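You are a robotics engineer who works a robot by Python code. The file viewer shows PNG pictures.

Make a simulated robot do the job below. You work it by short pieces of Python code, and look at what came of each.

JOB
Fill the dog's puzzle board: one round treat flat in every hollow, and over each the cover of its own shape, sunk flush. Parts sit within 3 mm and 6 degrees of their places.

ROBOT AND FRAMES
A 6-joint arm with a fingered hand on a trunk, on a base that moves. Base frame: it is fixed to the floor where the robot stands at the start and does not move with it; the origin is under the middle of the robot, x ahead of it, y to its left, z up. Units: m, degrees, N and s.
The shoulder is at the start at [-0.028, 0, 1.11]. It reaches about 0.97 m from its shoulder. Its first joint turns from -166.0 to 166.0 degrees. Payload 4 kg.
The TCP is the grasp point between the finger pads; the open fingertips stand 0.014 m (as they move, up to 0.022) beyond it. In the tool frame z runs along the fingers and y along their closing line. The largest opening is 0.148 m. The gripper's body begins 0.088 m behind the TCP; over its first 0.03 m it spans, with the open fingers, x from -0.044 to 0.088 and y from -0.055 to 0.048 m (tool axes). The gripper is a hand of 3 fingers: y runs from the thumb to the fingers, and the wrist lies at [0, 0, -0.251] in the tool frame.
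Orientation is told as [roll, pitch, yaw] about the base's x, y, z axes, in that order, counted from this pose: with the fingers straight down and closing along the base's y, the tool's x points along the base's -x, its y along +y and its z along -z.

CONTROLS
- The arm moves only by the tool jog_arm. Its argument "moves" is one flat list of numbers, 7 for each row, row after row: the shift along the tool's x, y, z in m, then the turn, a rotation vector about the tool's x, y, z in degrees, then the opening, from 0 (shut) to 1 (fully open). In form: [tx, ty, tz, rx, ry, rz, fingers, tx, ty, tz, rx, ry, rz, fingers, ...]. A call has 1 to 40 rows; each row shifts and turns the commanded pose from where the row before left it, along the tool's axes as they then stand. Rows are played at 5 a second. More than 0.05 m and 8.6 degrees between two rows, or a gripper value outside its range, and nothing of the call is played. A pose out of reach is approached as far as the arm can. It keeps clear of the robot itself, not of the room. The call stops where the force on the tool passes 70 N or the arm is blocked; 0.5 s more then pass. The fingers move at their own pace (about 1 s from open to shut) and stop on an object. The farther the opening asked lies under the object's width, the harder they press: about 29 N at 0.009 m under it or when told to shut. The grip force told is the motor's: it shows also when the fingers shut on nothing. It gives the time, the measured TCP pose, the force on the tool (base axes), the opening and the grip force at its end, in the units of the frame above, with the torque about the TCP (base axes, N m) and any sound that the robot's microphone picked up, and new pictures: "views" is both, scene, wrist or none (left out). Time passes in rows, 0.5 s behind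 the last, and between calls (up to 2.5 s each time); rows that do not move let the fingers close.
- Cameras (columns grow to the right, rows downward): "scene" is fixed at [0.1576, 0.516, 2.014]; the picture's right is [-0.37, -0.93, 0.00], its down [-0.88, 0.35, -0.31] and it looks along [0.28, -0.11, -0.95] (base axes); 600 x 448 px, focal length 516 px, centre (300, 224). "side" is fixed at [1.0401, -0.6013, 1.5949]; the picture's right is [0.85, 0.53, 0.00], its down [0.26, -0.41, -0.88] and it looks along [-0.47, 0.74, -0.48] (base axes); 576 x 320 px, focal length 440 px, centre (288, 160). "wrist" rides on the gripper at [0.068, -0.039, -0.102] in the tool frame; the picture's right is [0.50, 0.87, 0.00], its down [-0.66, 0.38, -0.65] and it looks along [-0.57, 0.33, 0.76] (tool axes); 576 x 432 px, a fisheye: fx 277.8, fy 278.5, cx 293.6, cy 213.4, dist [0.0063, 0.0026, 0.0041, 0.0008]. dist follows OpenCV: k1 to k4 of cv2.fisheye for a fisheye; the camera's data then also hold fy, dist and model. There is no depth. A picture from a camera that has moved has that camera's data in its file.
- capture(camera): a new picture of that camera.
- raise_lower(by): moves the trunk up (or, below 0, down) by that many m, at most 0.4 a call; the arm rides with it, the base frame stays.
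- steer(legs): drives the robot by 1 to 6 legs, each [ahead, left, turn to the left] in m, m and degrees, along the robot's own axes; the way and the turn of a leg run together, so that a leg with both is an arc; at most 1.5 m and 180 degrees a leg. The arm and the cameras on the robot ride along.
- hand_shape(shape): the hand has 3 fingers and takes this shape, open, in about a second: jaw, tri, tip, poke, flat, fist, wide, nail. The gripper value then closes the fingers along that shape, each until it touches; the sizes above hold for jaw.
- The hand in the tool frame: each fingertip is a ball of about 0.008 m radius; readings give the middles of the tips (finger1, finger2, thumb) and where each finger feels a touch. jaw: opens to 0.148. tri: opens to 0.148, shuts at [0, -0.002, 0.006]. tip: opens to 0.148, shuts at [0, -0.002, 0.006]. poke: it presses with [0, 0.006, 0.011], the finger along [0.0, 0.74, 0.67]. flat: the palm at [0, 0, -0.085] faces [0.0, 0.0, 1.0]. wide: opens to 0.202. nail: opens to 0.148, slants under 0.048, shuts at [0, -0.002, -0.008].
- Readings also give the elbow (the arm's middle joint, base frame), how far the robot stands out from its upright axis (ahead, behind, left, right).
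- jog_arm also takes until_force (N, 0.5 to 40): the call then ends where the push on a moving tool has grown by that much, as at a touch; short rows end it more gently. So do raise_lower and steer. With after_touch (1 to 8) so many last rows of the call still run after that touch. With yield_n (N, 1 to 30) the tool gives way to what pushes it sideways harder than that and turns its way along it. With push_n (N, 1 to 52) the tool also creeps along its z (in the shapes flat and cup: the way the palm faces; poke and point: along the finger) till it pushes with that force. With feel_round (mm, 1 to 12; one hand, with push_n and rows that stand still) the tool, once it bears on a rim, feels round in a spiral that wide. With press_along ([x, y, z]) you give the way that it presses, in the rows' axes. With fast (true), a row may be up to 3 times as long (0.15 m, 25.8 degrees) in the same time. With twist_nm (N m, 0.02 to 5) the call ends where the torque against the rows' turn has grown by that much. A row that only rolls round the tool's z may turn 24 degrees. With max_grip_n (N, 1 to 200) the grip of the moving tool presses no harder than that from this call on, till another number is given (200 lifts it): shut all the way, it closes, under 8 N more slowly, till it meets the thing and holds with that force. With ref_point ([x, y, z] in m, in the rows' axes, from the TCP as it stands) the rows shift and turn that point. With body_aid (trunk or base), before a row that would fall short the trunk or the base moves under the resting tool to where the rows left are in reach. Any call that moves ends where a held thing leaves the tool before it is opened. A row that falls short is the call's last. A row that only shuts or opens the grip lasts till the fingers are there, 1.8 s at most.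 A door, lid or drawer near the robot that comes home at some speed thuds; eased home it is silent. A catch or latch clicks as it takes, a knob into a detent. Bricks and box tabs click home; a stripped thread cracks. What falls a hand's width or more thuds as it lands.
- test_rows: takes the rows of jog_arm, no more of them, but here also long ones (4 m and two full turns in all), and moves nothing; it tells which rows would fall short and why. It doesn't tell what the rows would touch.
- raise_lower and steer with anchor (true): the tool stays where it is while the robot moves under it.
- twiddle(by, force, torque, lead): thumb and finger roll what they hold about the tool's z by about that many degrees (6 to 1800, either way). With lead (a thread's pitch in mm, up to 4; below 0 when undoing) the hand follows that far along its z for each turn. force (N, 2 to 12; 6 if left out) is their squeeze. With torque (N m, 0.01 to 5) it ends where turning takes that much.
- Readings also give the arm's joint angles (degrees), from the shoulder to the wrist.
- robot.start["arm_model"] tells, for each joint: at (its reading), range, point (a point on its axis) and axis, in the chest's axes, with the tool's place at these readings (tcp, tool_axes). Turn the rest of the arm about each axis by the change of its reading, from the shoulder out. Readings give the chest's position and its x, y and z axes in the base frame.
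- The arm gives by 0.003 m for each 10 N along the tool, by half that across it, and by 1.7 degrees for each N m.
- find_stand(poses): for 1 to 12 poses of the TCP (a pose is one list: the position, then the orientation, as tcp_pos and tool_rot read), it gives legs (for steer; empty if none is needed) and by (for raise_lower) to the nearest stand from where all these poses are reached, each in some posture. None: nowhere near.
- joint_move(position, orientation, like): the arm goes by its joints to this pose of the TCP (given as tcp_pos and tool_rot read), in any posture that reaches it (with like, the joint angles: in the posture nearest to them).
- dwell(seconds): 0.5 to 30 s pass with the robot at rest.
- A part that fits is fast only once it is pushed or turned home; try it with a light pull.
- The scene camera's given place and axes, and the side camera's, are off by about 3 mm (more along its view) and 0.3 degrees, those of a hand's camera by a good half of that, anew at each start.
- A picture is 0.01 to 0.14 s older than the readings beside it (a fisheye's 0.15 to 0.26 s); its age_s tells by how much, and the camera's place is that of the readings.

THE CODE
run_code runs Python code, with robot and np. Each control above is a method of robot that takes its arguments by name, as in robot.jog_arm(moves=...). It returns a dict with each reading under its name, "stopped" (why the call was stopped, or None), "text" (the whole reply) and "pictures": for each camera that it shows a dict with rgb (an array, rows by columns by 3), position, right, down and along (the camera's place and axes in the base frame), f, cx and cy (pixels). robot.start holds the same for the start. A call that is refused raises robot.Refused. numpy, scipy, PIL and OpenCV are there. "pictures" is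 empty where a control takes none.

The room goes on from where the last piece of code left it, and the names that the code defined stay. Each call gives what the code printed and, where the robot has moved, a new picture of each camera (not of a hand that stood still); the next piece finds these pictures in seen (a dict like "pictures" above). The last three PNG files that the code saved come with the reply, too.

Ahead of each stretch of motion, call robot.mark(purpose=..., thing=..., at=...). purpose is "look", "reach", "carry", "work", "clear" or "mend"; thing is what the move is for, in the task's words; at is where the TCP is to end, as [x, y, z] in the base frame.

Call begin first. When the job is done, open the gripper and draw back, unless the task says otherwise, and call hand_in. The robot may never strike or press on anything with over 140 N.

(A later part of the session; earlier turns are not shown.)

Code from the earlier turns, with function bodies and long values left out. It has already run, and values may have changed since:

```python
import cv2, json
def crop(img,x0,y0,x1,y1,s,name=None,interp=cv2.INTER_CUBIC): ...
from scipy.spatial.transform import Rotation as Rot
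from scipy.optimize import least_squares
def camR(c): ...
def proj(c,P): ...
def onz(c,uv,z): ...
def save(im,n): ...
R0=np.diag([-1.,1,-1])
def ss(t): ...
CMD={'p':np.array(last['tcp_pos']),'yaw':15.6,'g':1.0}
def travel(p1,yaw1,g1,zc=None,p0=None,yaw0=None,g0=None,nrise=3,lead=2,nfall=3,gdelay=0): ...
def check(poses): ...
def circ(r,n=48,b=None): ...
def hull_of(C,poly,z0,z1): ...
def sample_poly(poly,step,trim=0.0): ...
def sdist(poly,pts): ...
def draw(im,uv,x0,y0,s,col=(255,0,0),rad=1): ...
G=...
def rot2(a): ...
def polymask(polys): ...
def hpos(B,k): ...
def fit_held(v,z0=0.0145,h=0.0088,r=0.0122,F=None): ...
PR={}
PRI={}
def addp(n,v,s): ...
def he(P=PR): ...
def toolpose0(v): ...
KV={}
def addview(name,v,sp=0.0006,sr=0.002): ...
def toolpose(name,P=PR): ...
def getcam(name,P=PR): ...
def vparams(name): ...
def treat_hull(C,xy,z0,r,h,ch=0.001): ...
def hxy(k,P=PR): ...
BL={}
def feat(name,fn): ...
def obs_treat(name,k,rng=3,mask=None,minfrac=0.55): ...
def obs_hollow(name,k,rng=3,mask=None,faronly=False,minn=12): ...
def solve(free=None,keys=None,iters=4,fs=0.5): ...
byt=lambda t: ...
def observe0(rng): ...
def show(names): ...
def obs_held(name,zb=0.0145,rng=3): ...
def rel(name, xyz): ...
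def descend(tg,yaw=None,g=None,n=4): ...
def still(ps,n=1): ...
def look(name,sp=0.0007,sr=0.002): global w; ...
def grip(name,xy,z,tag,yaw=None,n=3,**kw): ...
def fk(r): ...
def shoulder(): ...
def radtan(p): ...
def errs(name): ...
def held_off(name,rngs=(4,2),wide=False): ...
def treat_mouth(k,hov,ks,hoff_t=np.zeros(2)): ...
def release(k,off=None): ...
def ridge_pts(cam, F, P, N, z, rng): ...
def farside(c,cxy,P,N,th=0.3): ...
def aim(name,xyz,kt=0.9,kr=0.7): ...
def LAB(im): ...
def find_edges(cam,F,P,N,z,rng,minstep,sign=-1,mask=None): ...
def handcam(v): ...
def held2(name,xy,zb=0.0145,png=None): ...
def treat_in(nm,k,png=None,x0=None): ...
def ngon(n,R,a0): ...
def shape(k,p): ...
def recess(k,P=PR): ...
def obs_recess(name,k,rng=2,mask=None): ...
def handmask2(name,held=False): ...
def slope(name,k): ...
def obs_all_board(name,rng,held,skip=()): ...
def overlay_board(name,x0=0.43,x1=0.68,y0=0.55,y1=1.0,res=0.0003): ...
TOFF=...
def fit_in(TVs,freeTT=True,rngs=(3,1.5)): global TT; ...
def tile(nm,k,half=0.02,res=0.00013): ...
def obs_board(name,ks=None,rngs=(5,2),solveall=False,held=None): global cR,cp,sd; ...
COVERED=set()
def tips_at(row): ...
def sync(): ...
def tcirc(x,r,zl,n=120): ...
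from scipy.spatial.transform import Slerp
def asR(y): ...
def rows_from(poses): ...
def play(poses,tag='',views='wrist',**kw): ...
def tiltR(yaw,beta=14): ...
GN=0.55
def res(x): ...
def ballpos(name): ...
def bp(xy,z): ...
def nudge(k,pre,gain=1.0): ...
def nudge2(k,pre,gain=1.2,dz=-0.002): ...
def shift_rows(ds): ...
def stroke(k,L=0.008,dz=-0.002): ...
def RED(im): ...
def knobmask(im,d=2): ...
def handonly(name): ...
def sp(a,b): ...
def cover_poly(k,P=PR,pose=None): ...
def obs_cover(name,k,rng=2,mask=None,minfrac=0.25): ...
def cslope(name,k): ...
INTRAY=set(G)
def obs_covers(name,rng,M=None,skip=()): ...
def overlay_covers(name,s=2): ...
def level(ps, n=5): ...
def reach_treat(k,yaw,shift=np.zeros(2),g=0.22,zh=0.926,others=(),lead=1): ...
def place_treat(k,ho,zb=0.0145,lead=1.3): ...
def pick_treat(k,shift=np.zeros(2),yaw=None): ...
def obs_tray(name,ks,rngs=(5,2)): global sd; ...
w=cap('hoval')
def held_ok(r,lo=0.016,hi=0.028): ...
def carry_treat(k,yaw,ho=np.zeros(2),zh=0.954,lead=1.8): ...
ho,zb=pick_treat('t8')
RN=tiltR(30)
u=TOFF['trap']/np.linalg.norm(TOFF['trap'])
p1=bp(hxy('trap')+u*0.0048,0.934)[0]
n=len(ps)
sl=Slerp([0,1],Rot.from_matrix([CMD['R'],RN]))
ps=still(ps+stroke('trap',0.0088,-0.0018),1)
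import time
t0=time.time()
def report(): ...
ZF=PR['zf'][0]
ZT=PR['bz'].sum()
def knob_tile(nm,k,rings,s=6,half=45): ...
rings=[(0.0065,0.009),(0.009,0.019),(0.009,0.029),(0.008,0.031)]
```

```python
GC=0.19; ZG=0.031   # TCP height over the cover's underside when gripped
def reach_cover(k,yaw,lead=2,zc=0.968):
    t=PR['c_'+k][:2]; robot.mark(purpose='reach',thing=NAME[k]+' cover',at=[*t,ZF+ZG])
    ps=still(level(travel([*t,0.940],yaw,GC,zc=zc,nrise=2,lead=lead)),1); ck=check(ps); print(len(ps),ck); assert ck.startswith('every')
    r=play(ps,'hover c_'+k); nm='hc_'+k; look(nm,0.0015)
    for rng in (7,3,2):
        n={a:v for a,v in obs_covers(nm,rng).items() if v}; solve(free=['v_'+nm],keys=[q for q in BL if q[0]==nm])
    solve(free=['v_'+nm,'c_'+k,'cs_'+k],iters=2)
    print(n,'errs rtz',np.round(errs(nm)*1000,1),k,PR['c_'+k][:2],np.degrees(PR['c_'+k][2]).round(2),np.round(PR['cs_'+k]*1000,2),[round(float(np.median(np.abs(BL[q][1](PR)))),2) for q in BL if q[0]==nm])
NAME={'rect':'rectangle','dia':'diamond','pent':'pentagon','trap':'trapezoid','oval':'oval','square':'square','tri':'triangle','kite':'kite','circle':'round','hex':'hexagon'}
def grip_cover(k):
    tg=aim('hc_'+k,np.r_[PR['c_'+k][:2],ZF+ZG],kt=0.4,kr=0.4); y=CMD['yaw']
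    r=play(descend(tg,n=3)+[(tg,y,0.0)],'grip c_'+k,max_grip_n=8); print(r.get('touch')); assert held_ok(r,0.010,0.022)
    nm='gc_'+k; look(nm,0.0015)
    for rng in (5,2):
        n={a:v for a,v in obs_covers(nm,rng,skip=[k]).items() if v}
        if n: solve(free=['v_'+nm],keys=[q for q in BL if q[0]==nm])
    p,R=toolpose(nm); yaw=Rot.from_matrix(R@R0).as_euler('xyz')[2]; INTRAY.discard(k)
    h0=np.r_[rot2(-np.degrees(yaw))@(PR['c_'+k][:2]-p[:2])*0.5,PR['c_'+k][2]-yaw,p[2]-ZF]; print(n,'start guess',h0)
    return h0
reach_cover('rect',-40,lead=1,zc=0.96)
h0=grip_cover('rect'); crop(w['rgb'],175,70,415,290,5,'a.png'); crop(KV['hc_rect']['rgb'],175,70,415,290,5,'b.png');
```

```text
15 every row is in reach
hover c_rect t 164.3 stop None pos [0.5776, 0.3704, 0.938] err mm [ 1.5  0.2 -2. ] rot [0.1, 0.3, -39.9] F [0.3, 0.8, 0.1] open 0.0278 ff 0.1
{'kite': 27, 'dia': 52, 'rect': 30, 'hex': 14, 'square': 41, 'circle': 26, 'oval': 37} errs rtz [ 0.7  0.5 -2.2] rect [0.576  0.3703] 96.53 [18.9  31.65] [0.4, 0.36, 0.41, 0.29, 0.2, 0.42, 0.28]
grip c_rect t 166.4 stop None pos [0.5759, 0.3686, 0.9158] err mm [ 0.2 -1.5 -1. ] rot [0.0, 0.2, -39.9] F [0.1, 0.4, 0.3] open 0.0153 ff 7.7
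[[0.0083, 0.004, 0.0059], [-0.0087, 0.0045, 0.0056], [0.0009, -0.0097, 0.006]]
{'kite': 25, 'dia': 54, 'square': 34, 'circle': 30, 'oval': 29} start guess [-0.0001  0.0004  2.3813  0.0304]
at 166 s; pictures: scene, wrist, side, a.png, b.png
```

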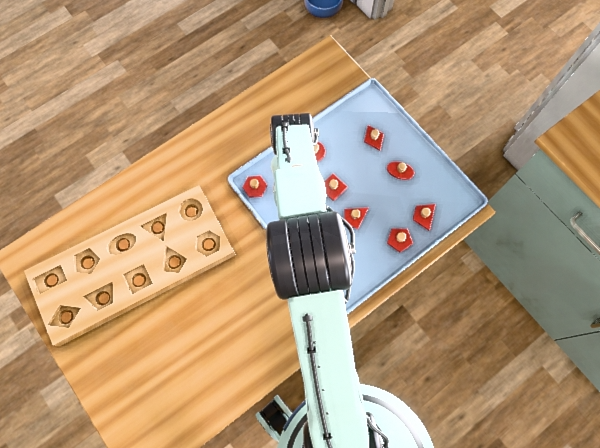

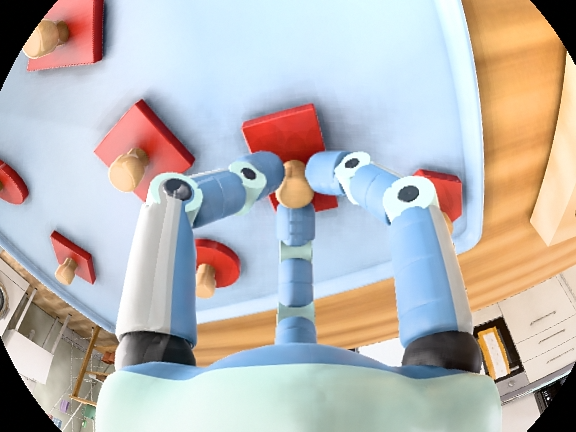

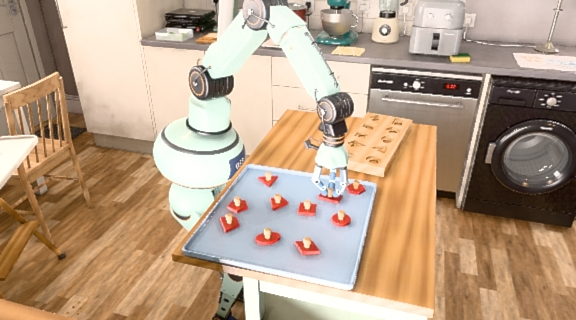

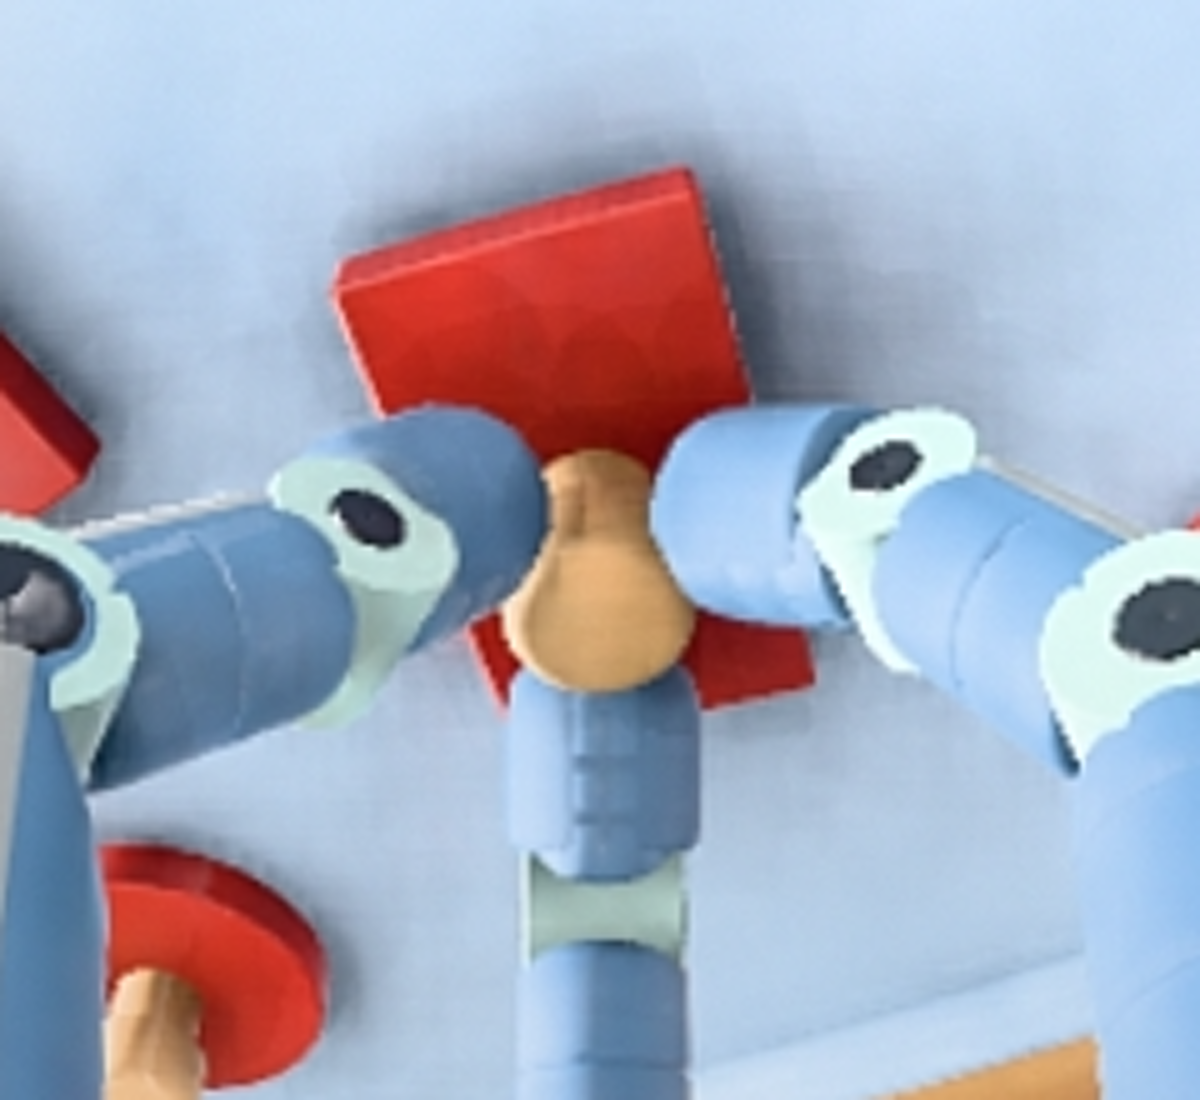

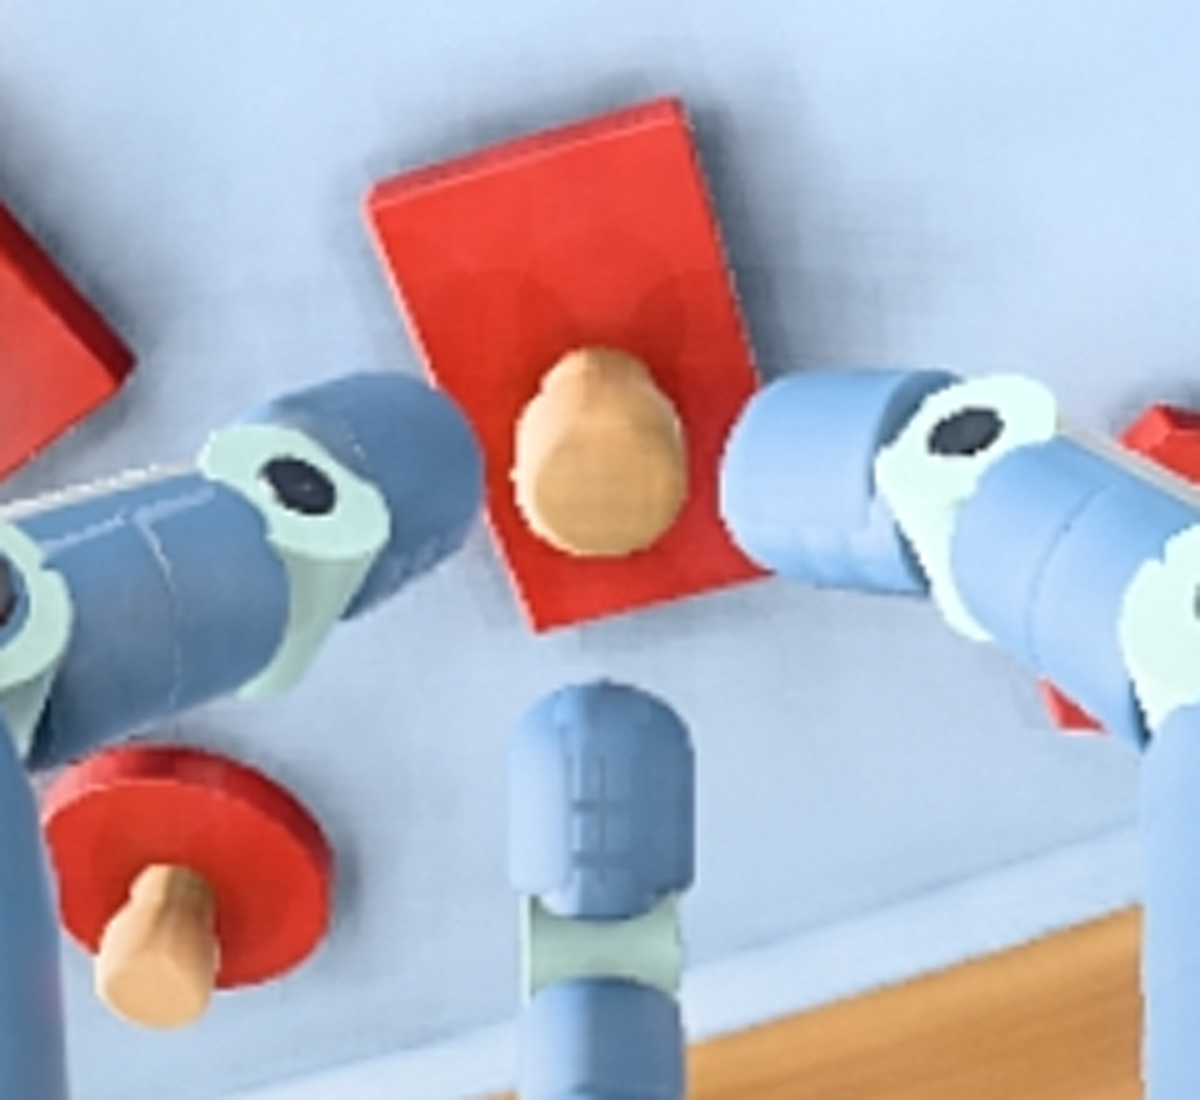

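```python
q5=lambda L:[(175+x/5,70+y/5) for x,y in L]
MK=polymask([q5([(-150,520),(0,515),(120,520),(270,485),(300,450),(380,410),(440,403),(500,420),(545,470),(548,520),(500,600),(410,660),(350,720),(90,790),(110,1400),(-300,1400)]),
 q5([(650,500),(680,430),(740,405),(940,408),(1000,465),(1200,525),(1320,600),(1500,1400),(1130,1400),(1075,770),(900,670),(850,630),(700,615)]),
 q5([(510,670),(700,670),(700,1400),(510,1400)]),q5([(500,600),(545,460),(600,445),(655,470),(700,600),(680,680),(520,680)]),[(80,335),(510,335),(510,431),(80,431)]])
MK=cv2.dilate(MK,np.ones((7,7),np.uint8))
def covercam(c,h):
    # c: camera in the hand frame (base-like axes at yaw 0, TCP at the origin); h=(x,y,theta,zb,ax,ay), tilt about the grip
    Rc=Rot.from_rotvec([h[4],h[5],0]).as_matrix()@Rot.from_rotvec([0,0,h[2]]).as_matrix()
    o=np.array([h[0],h[1],-0.006])-Rc[:,2]*(h[3]-0.006); c2=dict(c); M=camR(c)@Rc
    c2.update(position=Rc.T@(c['position']-o),right=M[0],down=M[1],along=M[2]); return c2,o,Rc
def RED2(im): im=im.astype(float); return (im[...,0]-im[...,1]-0.5*np.abs(im[...,1]-im[...,2]))/(im[...,0]+im[...,1]+40)*200
def held_cover(name,k,h0,rngs=(7,3,2),sz=0.0004,st=0.006,png=None,fn=RED2):
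    c=handcam(KV[name]); h=np.r_[h0,np.zeros(6-len(h0))]; zb0=h[3]; poly=shape(k,PR['cs_'+k]); ct=PR['ct'][0]; F=feat(name,fn)
    for rng in rngs:
        c2=covercam(c,h)[0]; Pp,N=sample_poly(hull_of(c2['position'],poly,0,ct),0.001,0.001); e,sc=find_edges(c2,F,Pp,N,ct,rng,8,mask=MK)
        def res(h):
            c2=covercam(c,h)[0]; r=sdist(hull_of(c2['position'],poly,0,ct),onz(c2,e,ct)[:,:2])*sc-PR['bias3'][0]
            return np.r_[r,(h[3]-zb0)/sz*0.6,h[4:]/st*0.6,(h[2]-h0[2])*(1e3 if k=='circle' else 0)]
        s=least_squares(res,h,loss='cauchy',f_scale=0.6,x_scale=[1e-3,1e-3,.03,1e-3,.02,.02]); h=s.x
    _,o,Rc=covercam(c,h)
    print('held',k,'xy',np.round(h[:2]*1000,2),'theta',round(np.degrees(h[2]),2),'zb',round(h[3]*1000,2),'tilt',np.degrees(h[4:]).round(2),'underside',np.round(o*1000,2),len(e),'res',round(float(np.median(np.abs(s.fun[:-4]))),2))
    if png:
        im=crop(KV[name]['rgb'],195,85,395,250,6); draw(im,e,195,85,6,(0,255,0)); c2=covercam(c,h)[0]; Pp=sample_poly(poly,0.002)[0]; draw(im,proj(c2,np.c_[Pp,np.full(len(Pp),ct)]),195,85,6,(0,0,0)); save(im,png)
    return h
SYM={'rect':180,'dia':180,'oval':180,'pent':72,'hex':60,'square':90,'tri':120,'kite':360,'trap':360,'circle':0.01}
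def goal_yaw(k,h,near):
    y=np.degrees(PR['board'][2]-h[2]); s=SYM[k]; return y+s*np.round((near-y)/s)
def carry_cover(k,h,near,gap=0.005):
    yaw=goal_yaw(k,h,near); o=covercam(handcam(w),h)[1]; tg=np.r_[hxy(k)-rot2(yaw)@o[:2],ZT+gap+h[3]]
    robot.mark(purpose='carry',thing=NAME[k]+' cover to its recess',at=[*tg[:2],ZT-0.009+h[3]])
    zc=0.968; ps=travel(tg+[0,0,0.007],yaw,0.0,zc=zc,nrise=3,lead=2,nfall=2); ps=still(ps+[(tg+[0,0,0.002],yaw,0.0),(tg,yaw,0.0)],2)
    ck=check(ps); print(len(ps),ck,'yaw',yaw); assert ck.startswith('every')
    r=play(ps,'mouth '+k); print(r.get('touch')); assert held_ok(r,0.010,0.022); look('m_'+k,0.0015)
hh=held_cover('gc_rect','rect',h0,png='c.png')
carry_cover('rect',hh,50)
h2=held_cover('m_rect','rect',hh,png='a.png')
```

```text
held rect xy [ 0.98 -0.32] theta 135.43 zb 30.78 tilt [ 0.15 -0.98] underside [  1.4   -0.25 -30.78] 96 res 0.09
22 every row is in reach yaw 50.948834055549526
mouth rect t 170.9 stop None pos [0.5742, 0.9404, 0.9525] err mm [0.3 2.3 0.9] rot [-0.1, 0.2, 51.2] F [-0.4, 0.3, -0.3] open 0.0154 ff 8.0
[[0.007, 0.0033, 0.0061], [-0.0084, 0.0038, 0.0064], [0.0001, -0.0099, 0.0063]]
held rect xy [4.22 3.89] theta 135.9 zb 32.62 tilt [-4.08  0.2 ] underside [  4.13   2.   -32.55] 87 res 0.16
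at 171 s; pictures: scene, wrist, side, c.png, a.png
```

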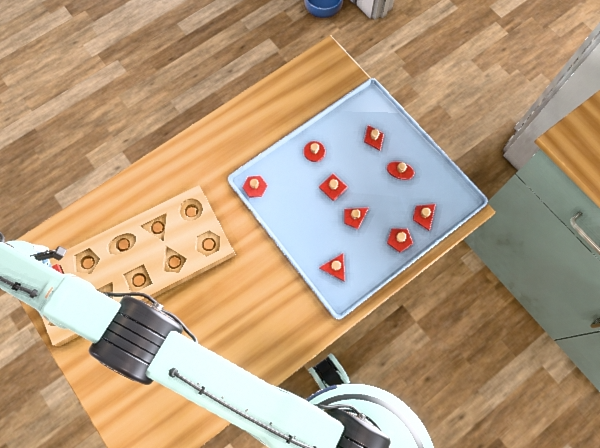

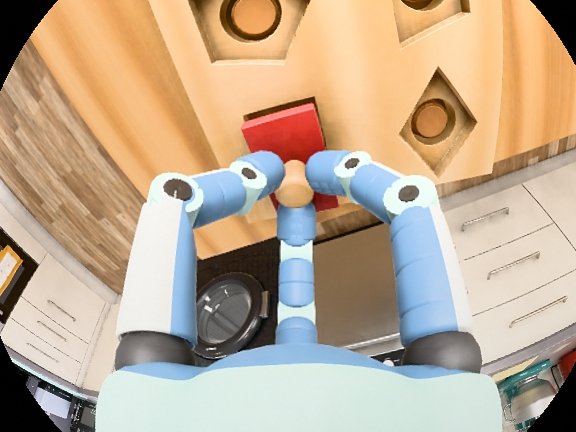

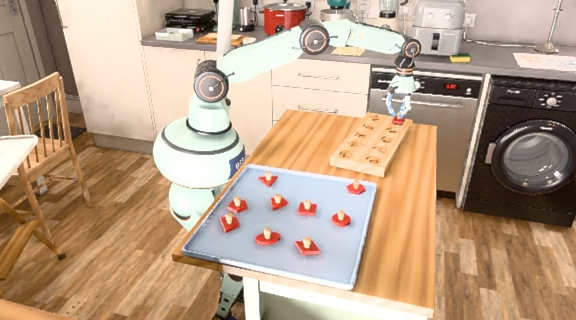

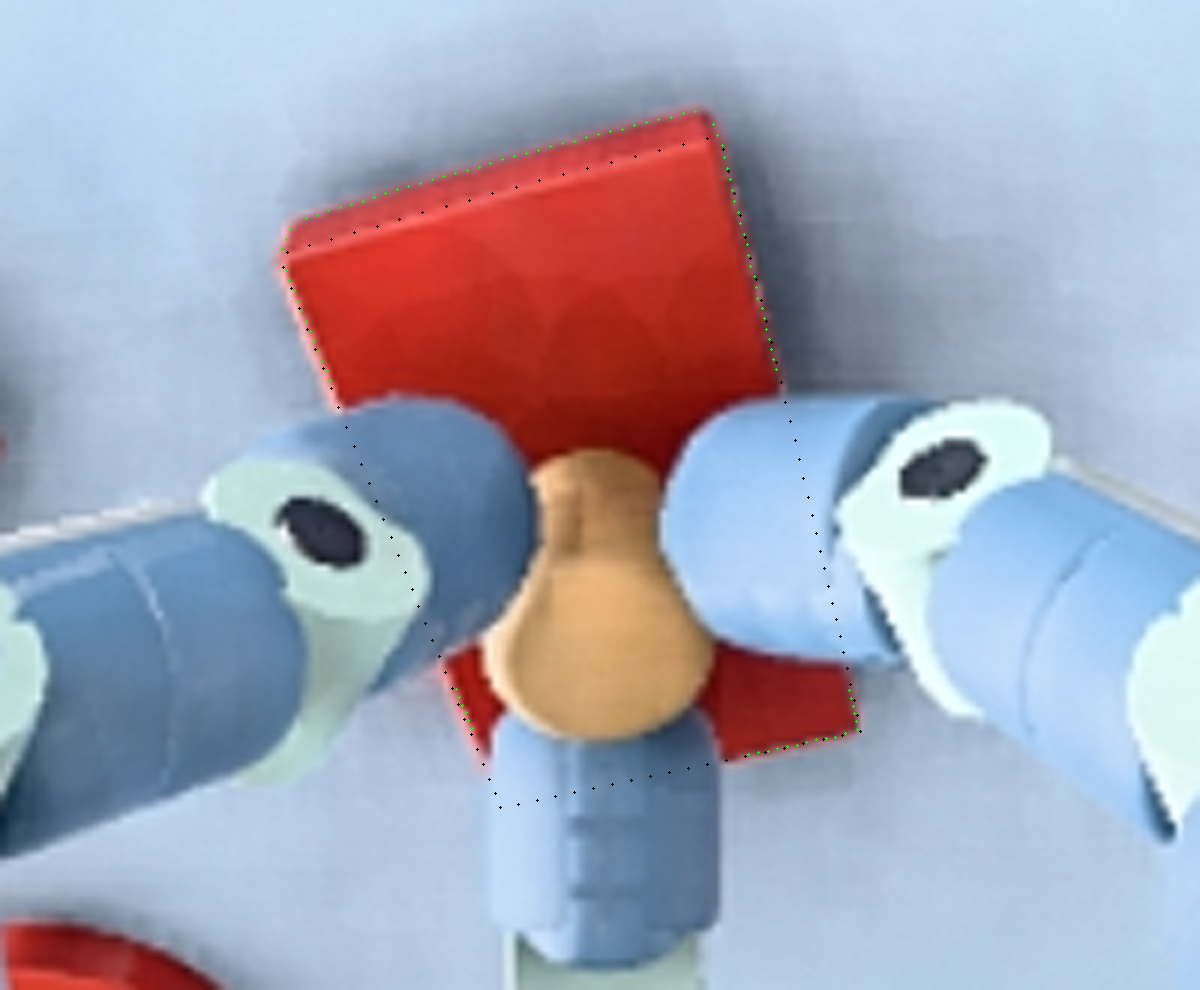

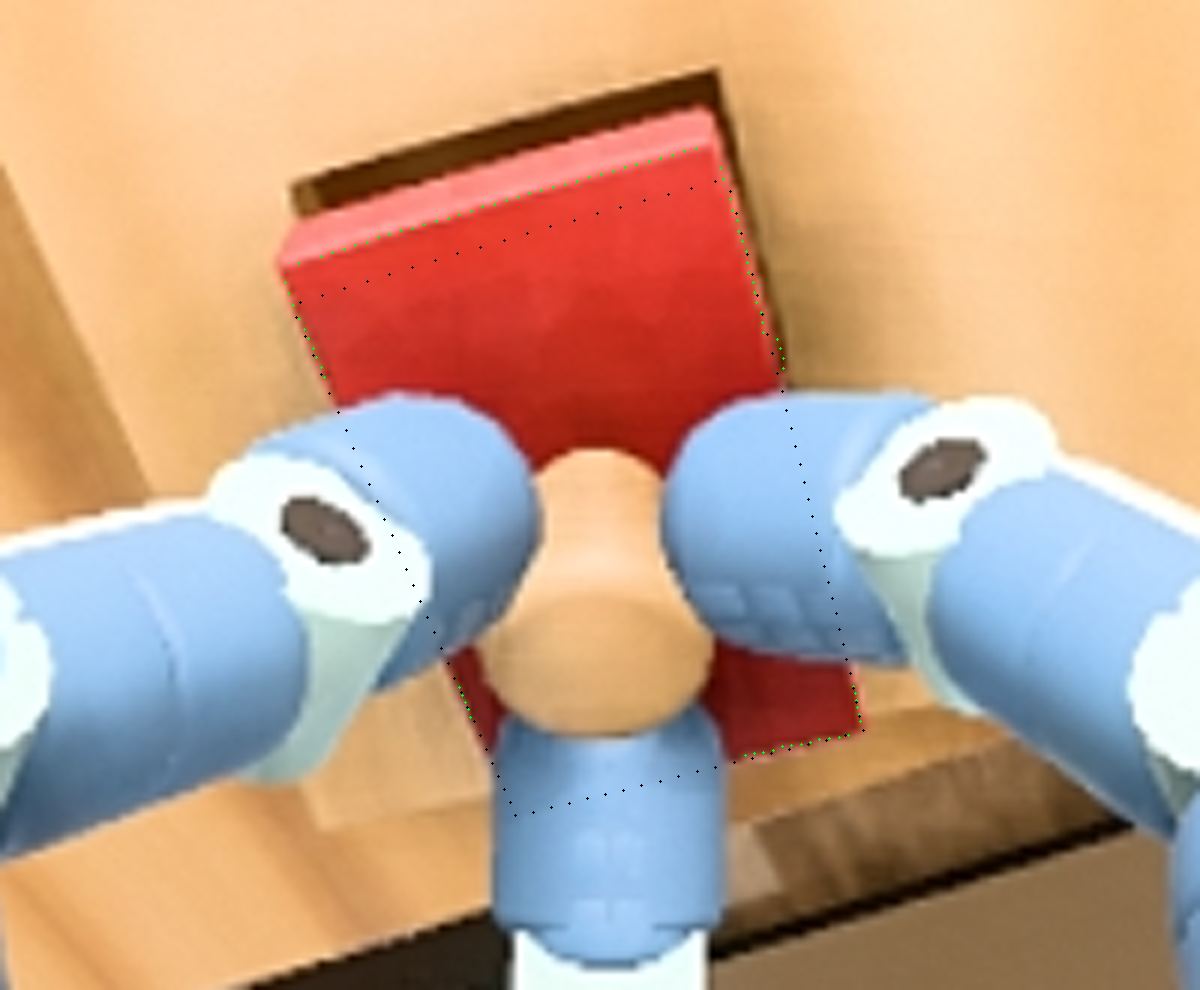

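```python
def MAG(im): im=im.astype(float); return im[...,0]-2*im[...,1]+im[...,2]
RED=MAG
CVW=sorted({q[0] for q in BL if q[1][0]=='C'}); print(CVW)
INTRAY.add('rect')
for rng in (2,):
    for nm in CVW: obs_covers(nm,rng,skip=['rect'] if nm=='gc_rect' else [])
INTRAY.discard('rect')
PRI['ct'][0][0]=0.009
sd=solve(free=[a for a in PR if a[:2] in('c_','cs') or a in('ct','bias3') or (a[:2]=='v_' and a[2:] in CVW)],keys=[q for q in BL if q[0] in CVW],iters=3)
show(['ct','bias3']); report()
hh=held_cover('gc_rect','rect',h0,fn=MAG,png='c.png'); h2=held_cover('m_rect','rect',hh[:4],fn=MAG,png='a.png')
def redmask(im,d=2): return cv2.dilate((MAG(im)>45).astype(np.uint8),np.ones((2*d+1,2*d+1),np.uint8))
def handmask2(name,held=False):
    im=KV[name]['rgb']; f=im.astype(int); m=(((f[...,2]>f[...,0]-14)|(f[...,1]>f[...,0]-4))&(f[...,1:].sum(-1)>60)).astype(np.uint8)
    m=cv2.morphologyEx(m,cv2.MORPH_CLOSE,np.ones((21,21),np.uint8)); m=cv2.dilate(m,np.ones((7,7),np.uint8))|redmask(im)
    return m|MK if held else m
obs_board('m_rect')
def cover_err(nm,k,h):
    p,R=toolpose(nm); _,o,Rc=covercam(handcam(KV[nm]),h); A=R@R0.T; P=p+A@o; Rw=A@Rc
    dth=np.degrees(PR['board'][2]-np.arctan2(Rw[1,0],Rw[0,0])); s=SYM[k]; dth=(dth+s/2)%s-s/2
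    d=hxy(k)-P[:2]; print(k,'to go mm',np.round(d*1000,2),'turn',round(dth,2),'underside over top mm',round((P[2]-ZT)*1000,2),'tilt',np.degrees(Rw[:2,2]).round(2)); return d,dth,P[2]-ZT
cover_err('m_rect','rect',hh); cover_err('m_rect','rect',h2)
save(overlay_board('m_rect',0.44,0.64,0.8,1.02,0.0002),'b.png')
```

```text
['g2', 'g_t3', 'g_t4', 'g_t6', 'g_t8', 'g_t9', 'gc_rect', 'h2', 'h_t1', 'h_t10', 'h_t3', 'h_t4', 'h_t6', 'h_t7', 'h_t8', 'h_t9', 'hc_rect', 'l5', 'scene', 'standA', 'start']
ct [8.45] +- [0.15]
bias3 [-90.68] +- [71.63]
circle [0.6512 0.2865] -0.0 cover [25.69] recess [26.76] gap 1.06
tri [0.3709 0.3516] 9.29 cover [37.15] recess [39.21] gap 1.03
oval [0.529  0.1182] -42.9 cover [20.08 32.25] recess [21.28 33.57] gap 1.18
pent [0.3765 0.1918] -23.52 cover [30.31] recess [31.53] gap 0.99
rect [0.576  0.3703] 96.57 cover [18.8  31.57] recess [19.97 32.81] gap 1.17
hex [0.62 0.45] 43.27 cover [29.2] recess [30.52] gap 1.14
kite [0.4638 0.2642] 280.84 cover [38.86  9.65 27.84 28.63] recess [41.06 10.26 29.09 30.04] gap 0.79
square [0.5496 0.2815] 22.33 cover [23.74] recess [24.92] gap 1.18
trap [0.4081 0.1163] 232.3 cover [20.16 33.03 22.02 17.05] recess [20.99 34.33 22.99 17.51] gap 0.77
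dia [0.6307 0.1398] 90.09 cover [26.13 36.31] recess [27.5  37.98] gap 0.98
held rect xy [ 0.81 -0.61] theta 135.53 zb 29.61 tilt [ 0.03 -0.67] underside [  1.09  -0.6  -29.61] 97 res 0.08
held rect xy [ 0.59 -0.89] theta 136.44 zb 29.45 tilt [ 1.12 -0.08] underside [  0.62  -0.44 -29.44] 96 res 0.09
m_rect 159 pose [0.5736 0.9388 0.9519] errs rtz [0.2 0.7 0.3] rpy [-0.15  0.19 51.14] res 0.2
rect to go mm [ 0.21 -0.12] turn -0.29 underside over top mm 6.51 tilt [-0.39 -0.3 ]
rect to go mm [0.63 0.15] turn -1.21 underside over top mm 6.68 tilt [ 0.83 -0.52]
at 171 s; pictures: c.png, a.png, b.png
```

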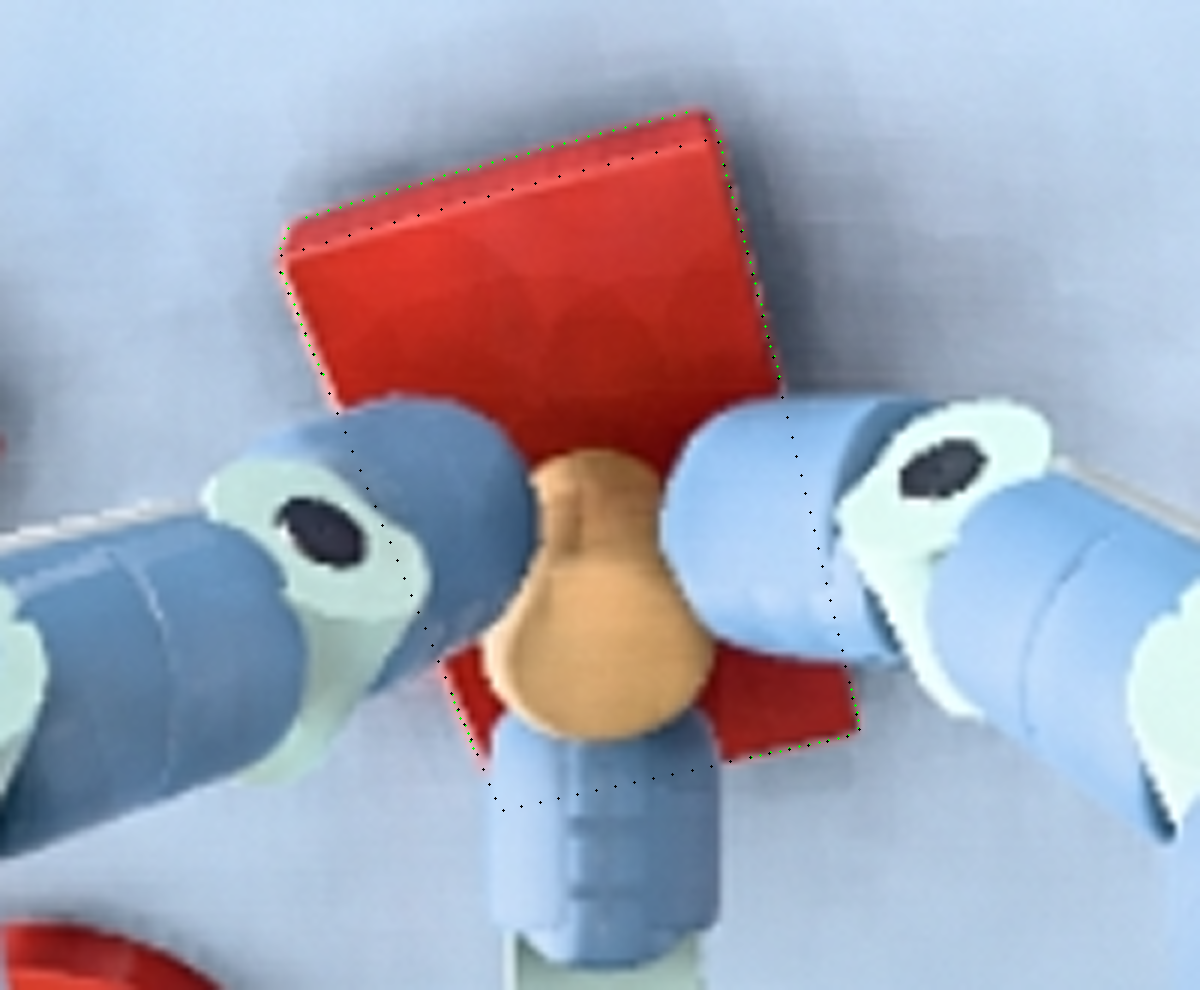

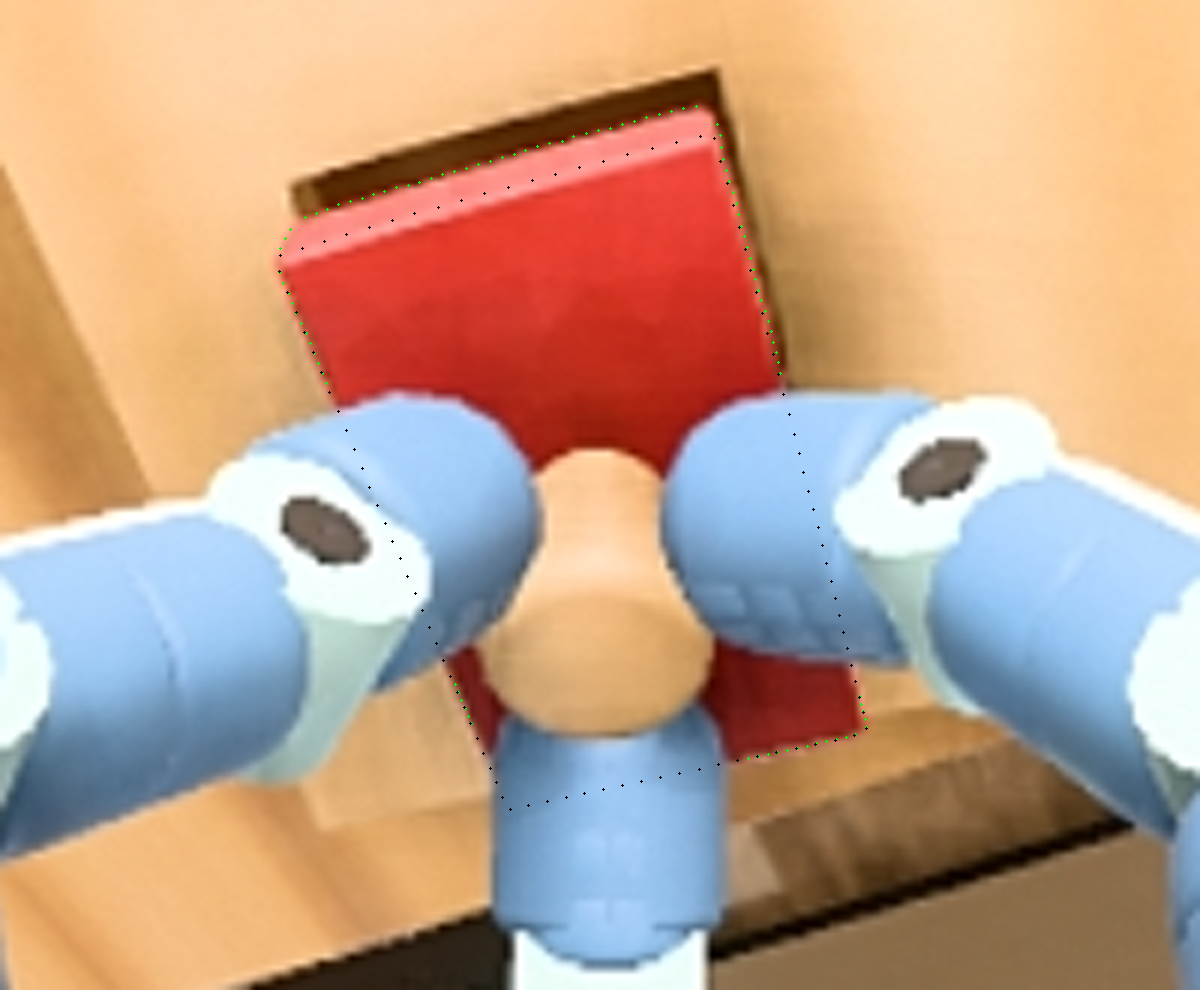

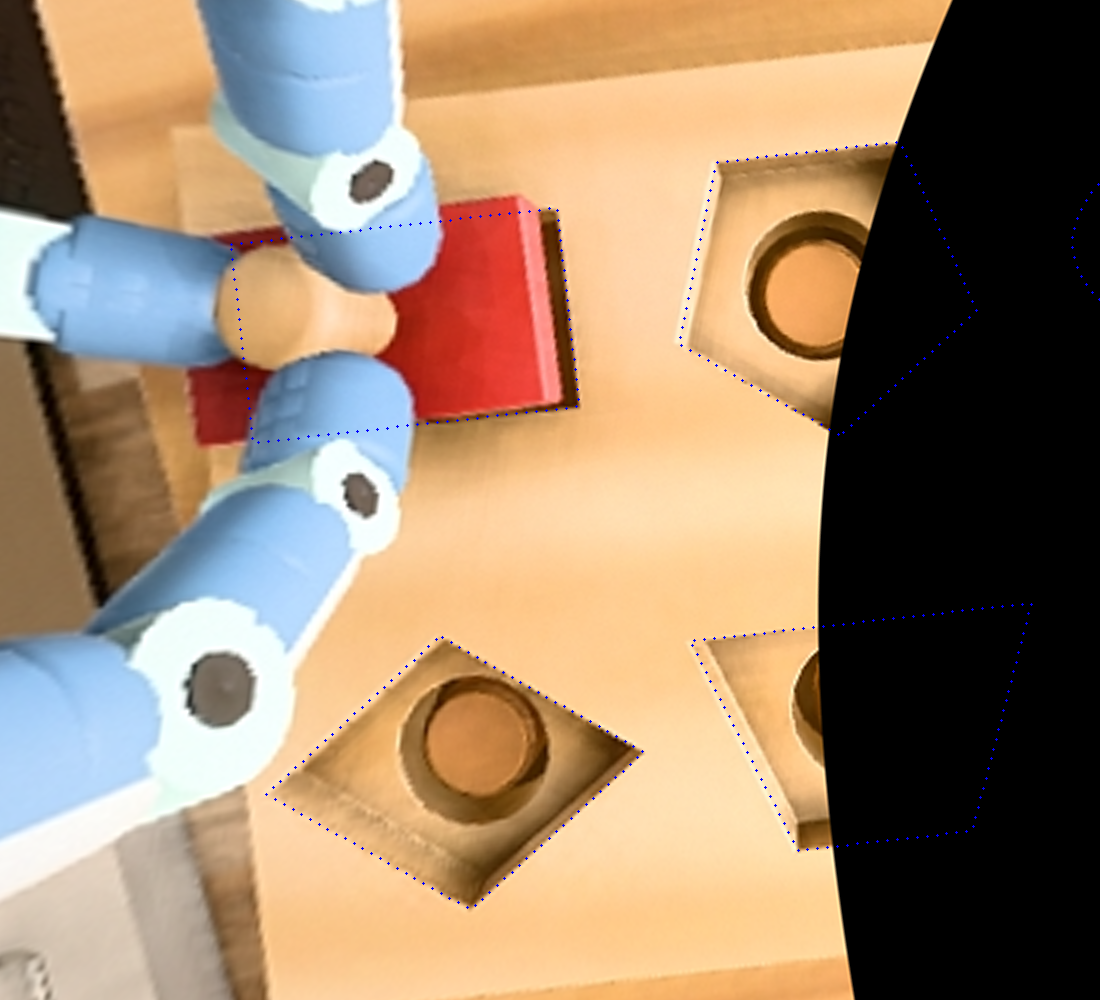

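```python
def insert(k,d,dth,gap,tag=None):
    p0=CMD['p'].copy(); y=CMD['yaw']+dth; xy=p0[:2]+d; zm=p0[2]-gap   # commanded z at which the underside is level with the board's top
    zs=[z for z in (0.004,0.002) if z<gap-0.0005]+[0.0003,-0.0015,-0.004,-0.0065,-0.008,-0.0093,-0.0105,-0.0117]
    ps=[(np.r_[xy,zm+z],y,0.0) for z in zs]
    r=play(ps,'insert '+k,until_force=3.5); nm=tag or 'i_'+k; look(nm,0.0015); obs_board(nm); print(r.get('touch'),r['wrist_torque'],r.get('sound')); return nm
h3=held_cover('m_rect','rect',hh[:4],fn=MAG,st=0.0025); h4=held_cover('gc_rect','rect',h0,fn=MAG,st=0.0025)
d,dth,gap=cover_err('m_rect','rect',(h3+h4)/2)
nm=insert('rect',d,dth,gap); cover_err(nm,'rect',(h3+h4)/2); crop(w['rgb'],195,85,395,250,6,'a.png');
```

```text
held rect xy [ 0.61 -0.9 ] theta 136.42 zb 29.45 tilt [ 1.14 -0.02] underside [  0.61  -0.43 -29.45] 97 res 0.09
held rect xy [ 0.98 -0.65] theta 135.5 zb 29.56 tilt [ 0.05 -0.09] underside [  1.01  -0.63 -29.56] 98 res 0.12
rect to go mm [0.43 0.05] turn -0.72 underside over top mm 6.62 tilt [ 0.43 -0.17]
insert rect t 173.4 stop stopped in row 10: the force on the tool changed by as much as was asked; the commanded pose now lies on the row's line, as far along as the tool got pos [0.5744, 0.9382, 0.9372] err mm [0.1 0.  4. ] rot [-0.1, 0.2, 50.6] F [0.2, 1.1, 1.7] open 0.0148 ff 8.6
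commanded [0.574  0.9375 0.9359] [-0.0098 -0.0041 50.346 ]
i_rect 148 pose [0.5747 0.9383 0.9368] errs rtz [1.  0.2 0.9] rpy [-0.17  0.18 50.62] res 0.17
[[0.0077, 0.0031, 0.0063], [-0.0079, 0.0042, 0.0065], [0.0002, -0.01, 0.006]] [-0.02, 0.03, 0.02] None
rect to go mm [-0.62  0.6 ] turn -0.2 underside over top mm -8.5 tilt [ 0.4  -0.17]
at 173 s; pictures: scene, wrist, side, a.png
```

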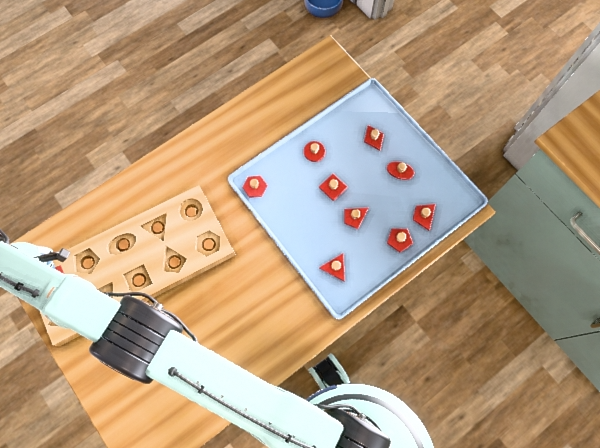

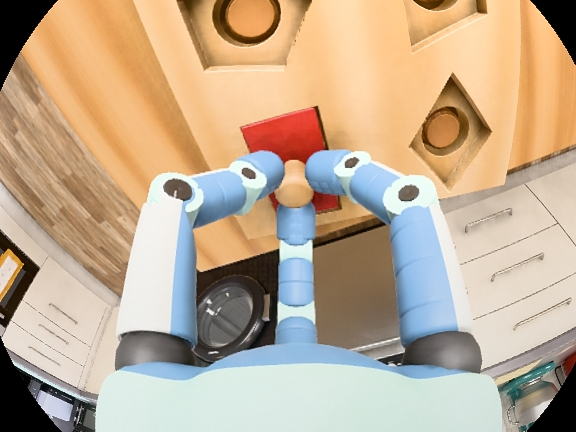

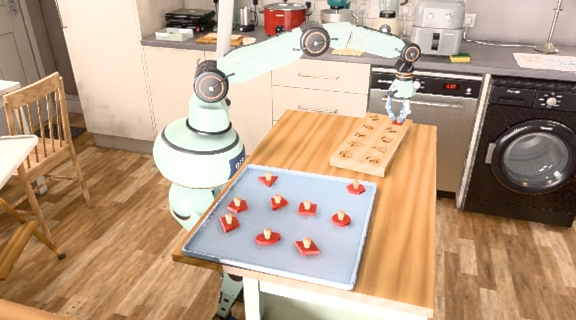

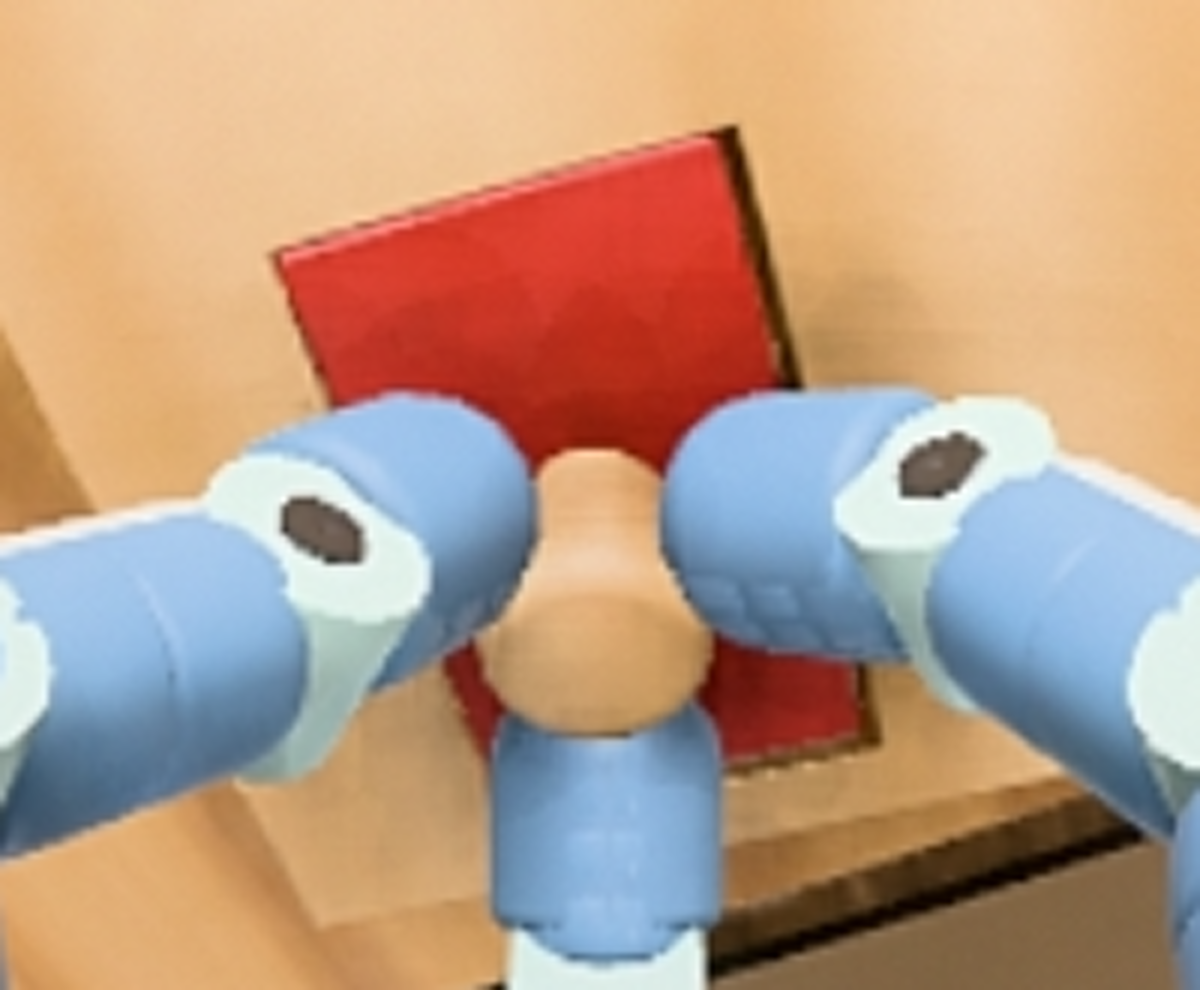

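```python
HC={}
def release_cover(k):
    robot.mark(purpose='clear',thing=NAME[k]+' cover',at=(CMD['p']+[0,0,0.028]).tolist())
    p=CMD['p'].copy(); y=CMD['yaw']
    r=play([(p,y,GC)],'release c_'+k); look('rc_'+k,0.0015); print(r.get('sound')); COVERED.add(k)
    crop(w['rgb'],195,85,395,250,4,'b.png')
def fetch_cover(k,yawk,near,gap=0.0028):
    reach_cover(k,yawk); h0=grip_cover(k)
    h=held_cover('gc_'+k,k,h0,fn=MAG,st=0.0025,sz=0.0003,png='c.png'); HC[k]=h
    carry_cover(k,h,near,gap)
    h2=held_cover('m_'+k,k,h[:4],rngs=(4,2),fn=MAG,st=0.0025,sz=0.0003,png='a.png'); obs_board('m_'+k)
    cover_err('m_'+k,k,h); cover_err('m_'+k,k,h2); HC[k]=0.35*h+0.65*h2
release_cover('rect')
fetch_cover('dia',-55,42)
```

```text
release c_rect t 174.4 stop None pos [0.5743, 0.9381, 0.9368] err mm [0.3 0.6 0.9] rot [0.0, 0.3, 50.6] F [-0.1, -0.1, -0.4] open 0.0283 ff 0.1
None
26 every row is in reach
hover c_dia t 179.9 stop None pos [0.6325, 0.1382, 0.9404] err mm [ 1.8 -1.6  0.4] rot [-0.2, 0.0, -54.9] F [-0.8, -0.6, -0.1] open 0.0284 ff 0.1
{'dia': 26, 'circle': 48, 'oval': 33} errs rtz [ 1.7 -0.9  0.2] dia [0.6307 0.1398] 90.08 [26.14 36.3 ] [0.19, 0.14, 0.24]
grip c_dia t 181.9 stop None pos [0.6318, 0.1389, 0.9175] err mm [ 1.4 -1.6  0.7] rot [-0.2, 0.0, -54.9] F [0.4, 0.1, -0.3] open 0.0153 ff 8.4
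[[0.008, 0.0052, 0.0056], [-0.0067, 0.0035, 0.0058], [-0.0005, -0.0102, 0.0065]]
{'circle': 48, 'oval': 34} start guess [-0.0003  0.0001  2.5305  0.0318]
held dia xy [0.37 0.39] theta 144.75 zb 33.47 tilt [-0. -0.] underside [  0.37   0.39 -33.47] 76 res 0.1
29 every row is in reach yaw 41.63019387167171
mouth dia t 187.9 stop None pos [0.4849, 0.9297, 0.9516] err mm [-0.5  1.2 -0.4] rot [-0.1, -0.1, 41.6] F [-0.4, -0.2, -0.2] open 0.0153 ff 7.6
[[0.0079, 0.0042, 0.006], [-0.0082, 0.0043, 0.0064], [-0.0002, -0.0098, 0.0064]]
held dia xy [ 0.12 -0.37] theta 144.15 zb 30.7 tilt [ 0.01 -0.  ] underside [  0.12  -0.36 -30.7 ] 76 res 0.07
m_dia 138 pose [0.486  0.9302 0.953 ] errs rtz [1.5 0.8 0.9] rpy [-0.12 -0.07 41.62] res 0.23
dia to go mm [-0.6  -1.65] turn 0.01 underside over top mm 3.74 tilt [-0.14  0.05]
dia to go mm [-0.91 -0.92] turn 0.61 underside over top mm 6.51 tilt [-0.13  0.04]
at 188 s; pictures: scene, wrist, side, b.png, c.png, a.png
```

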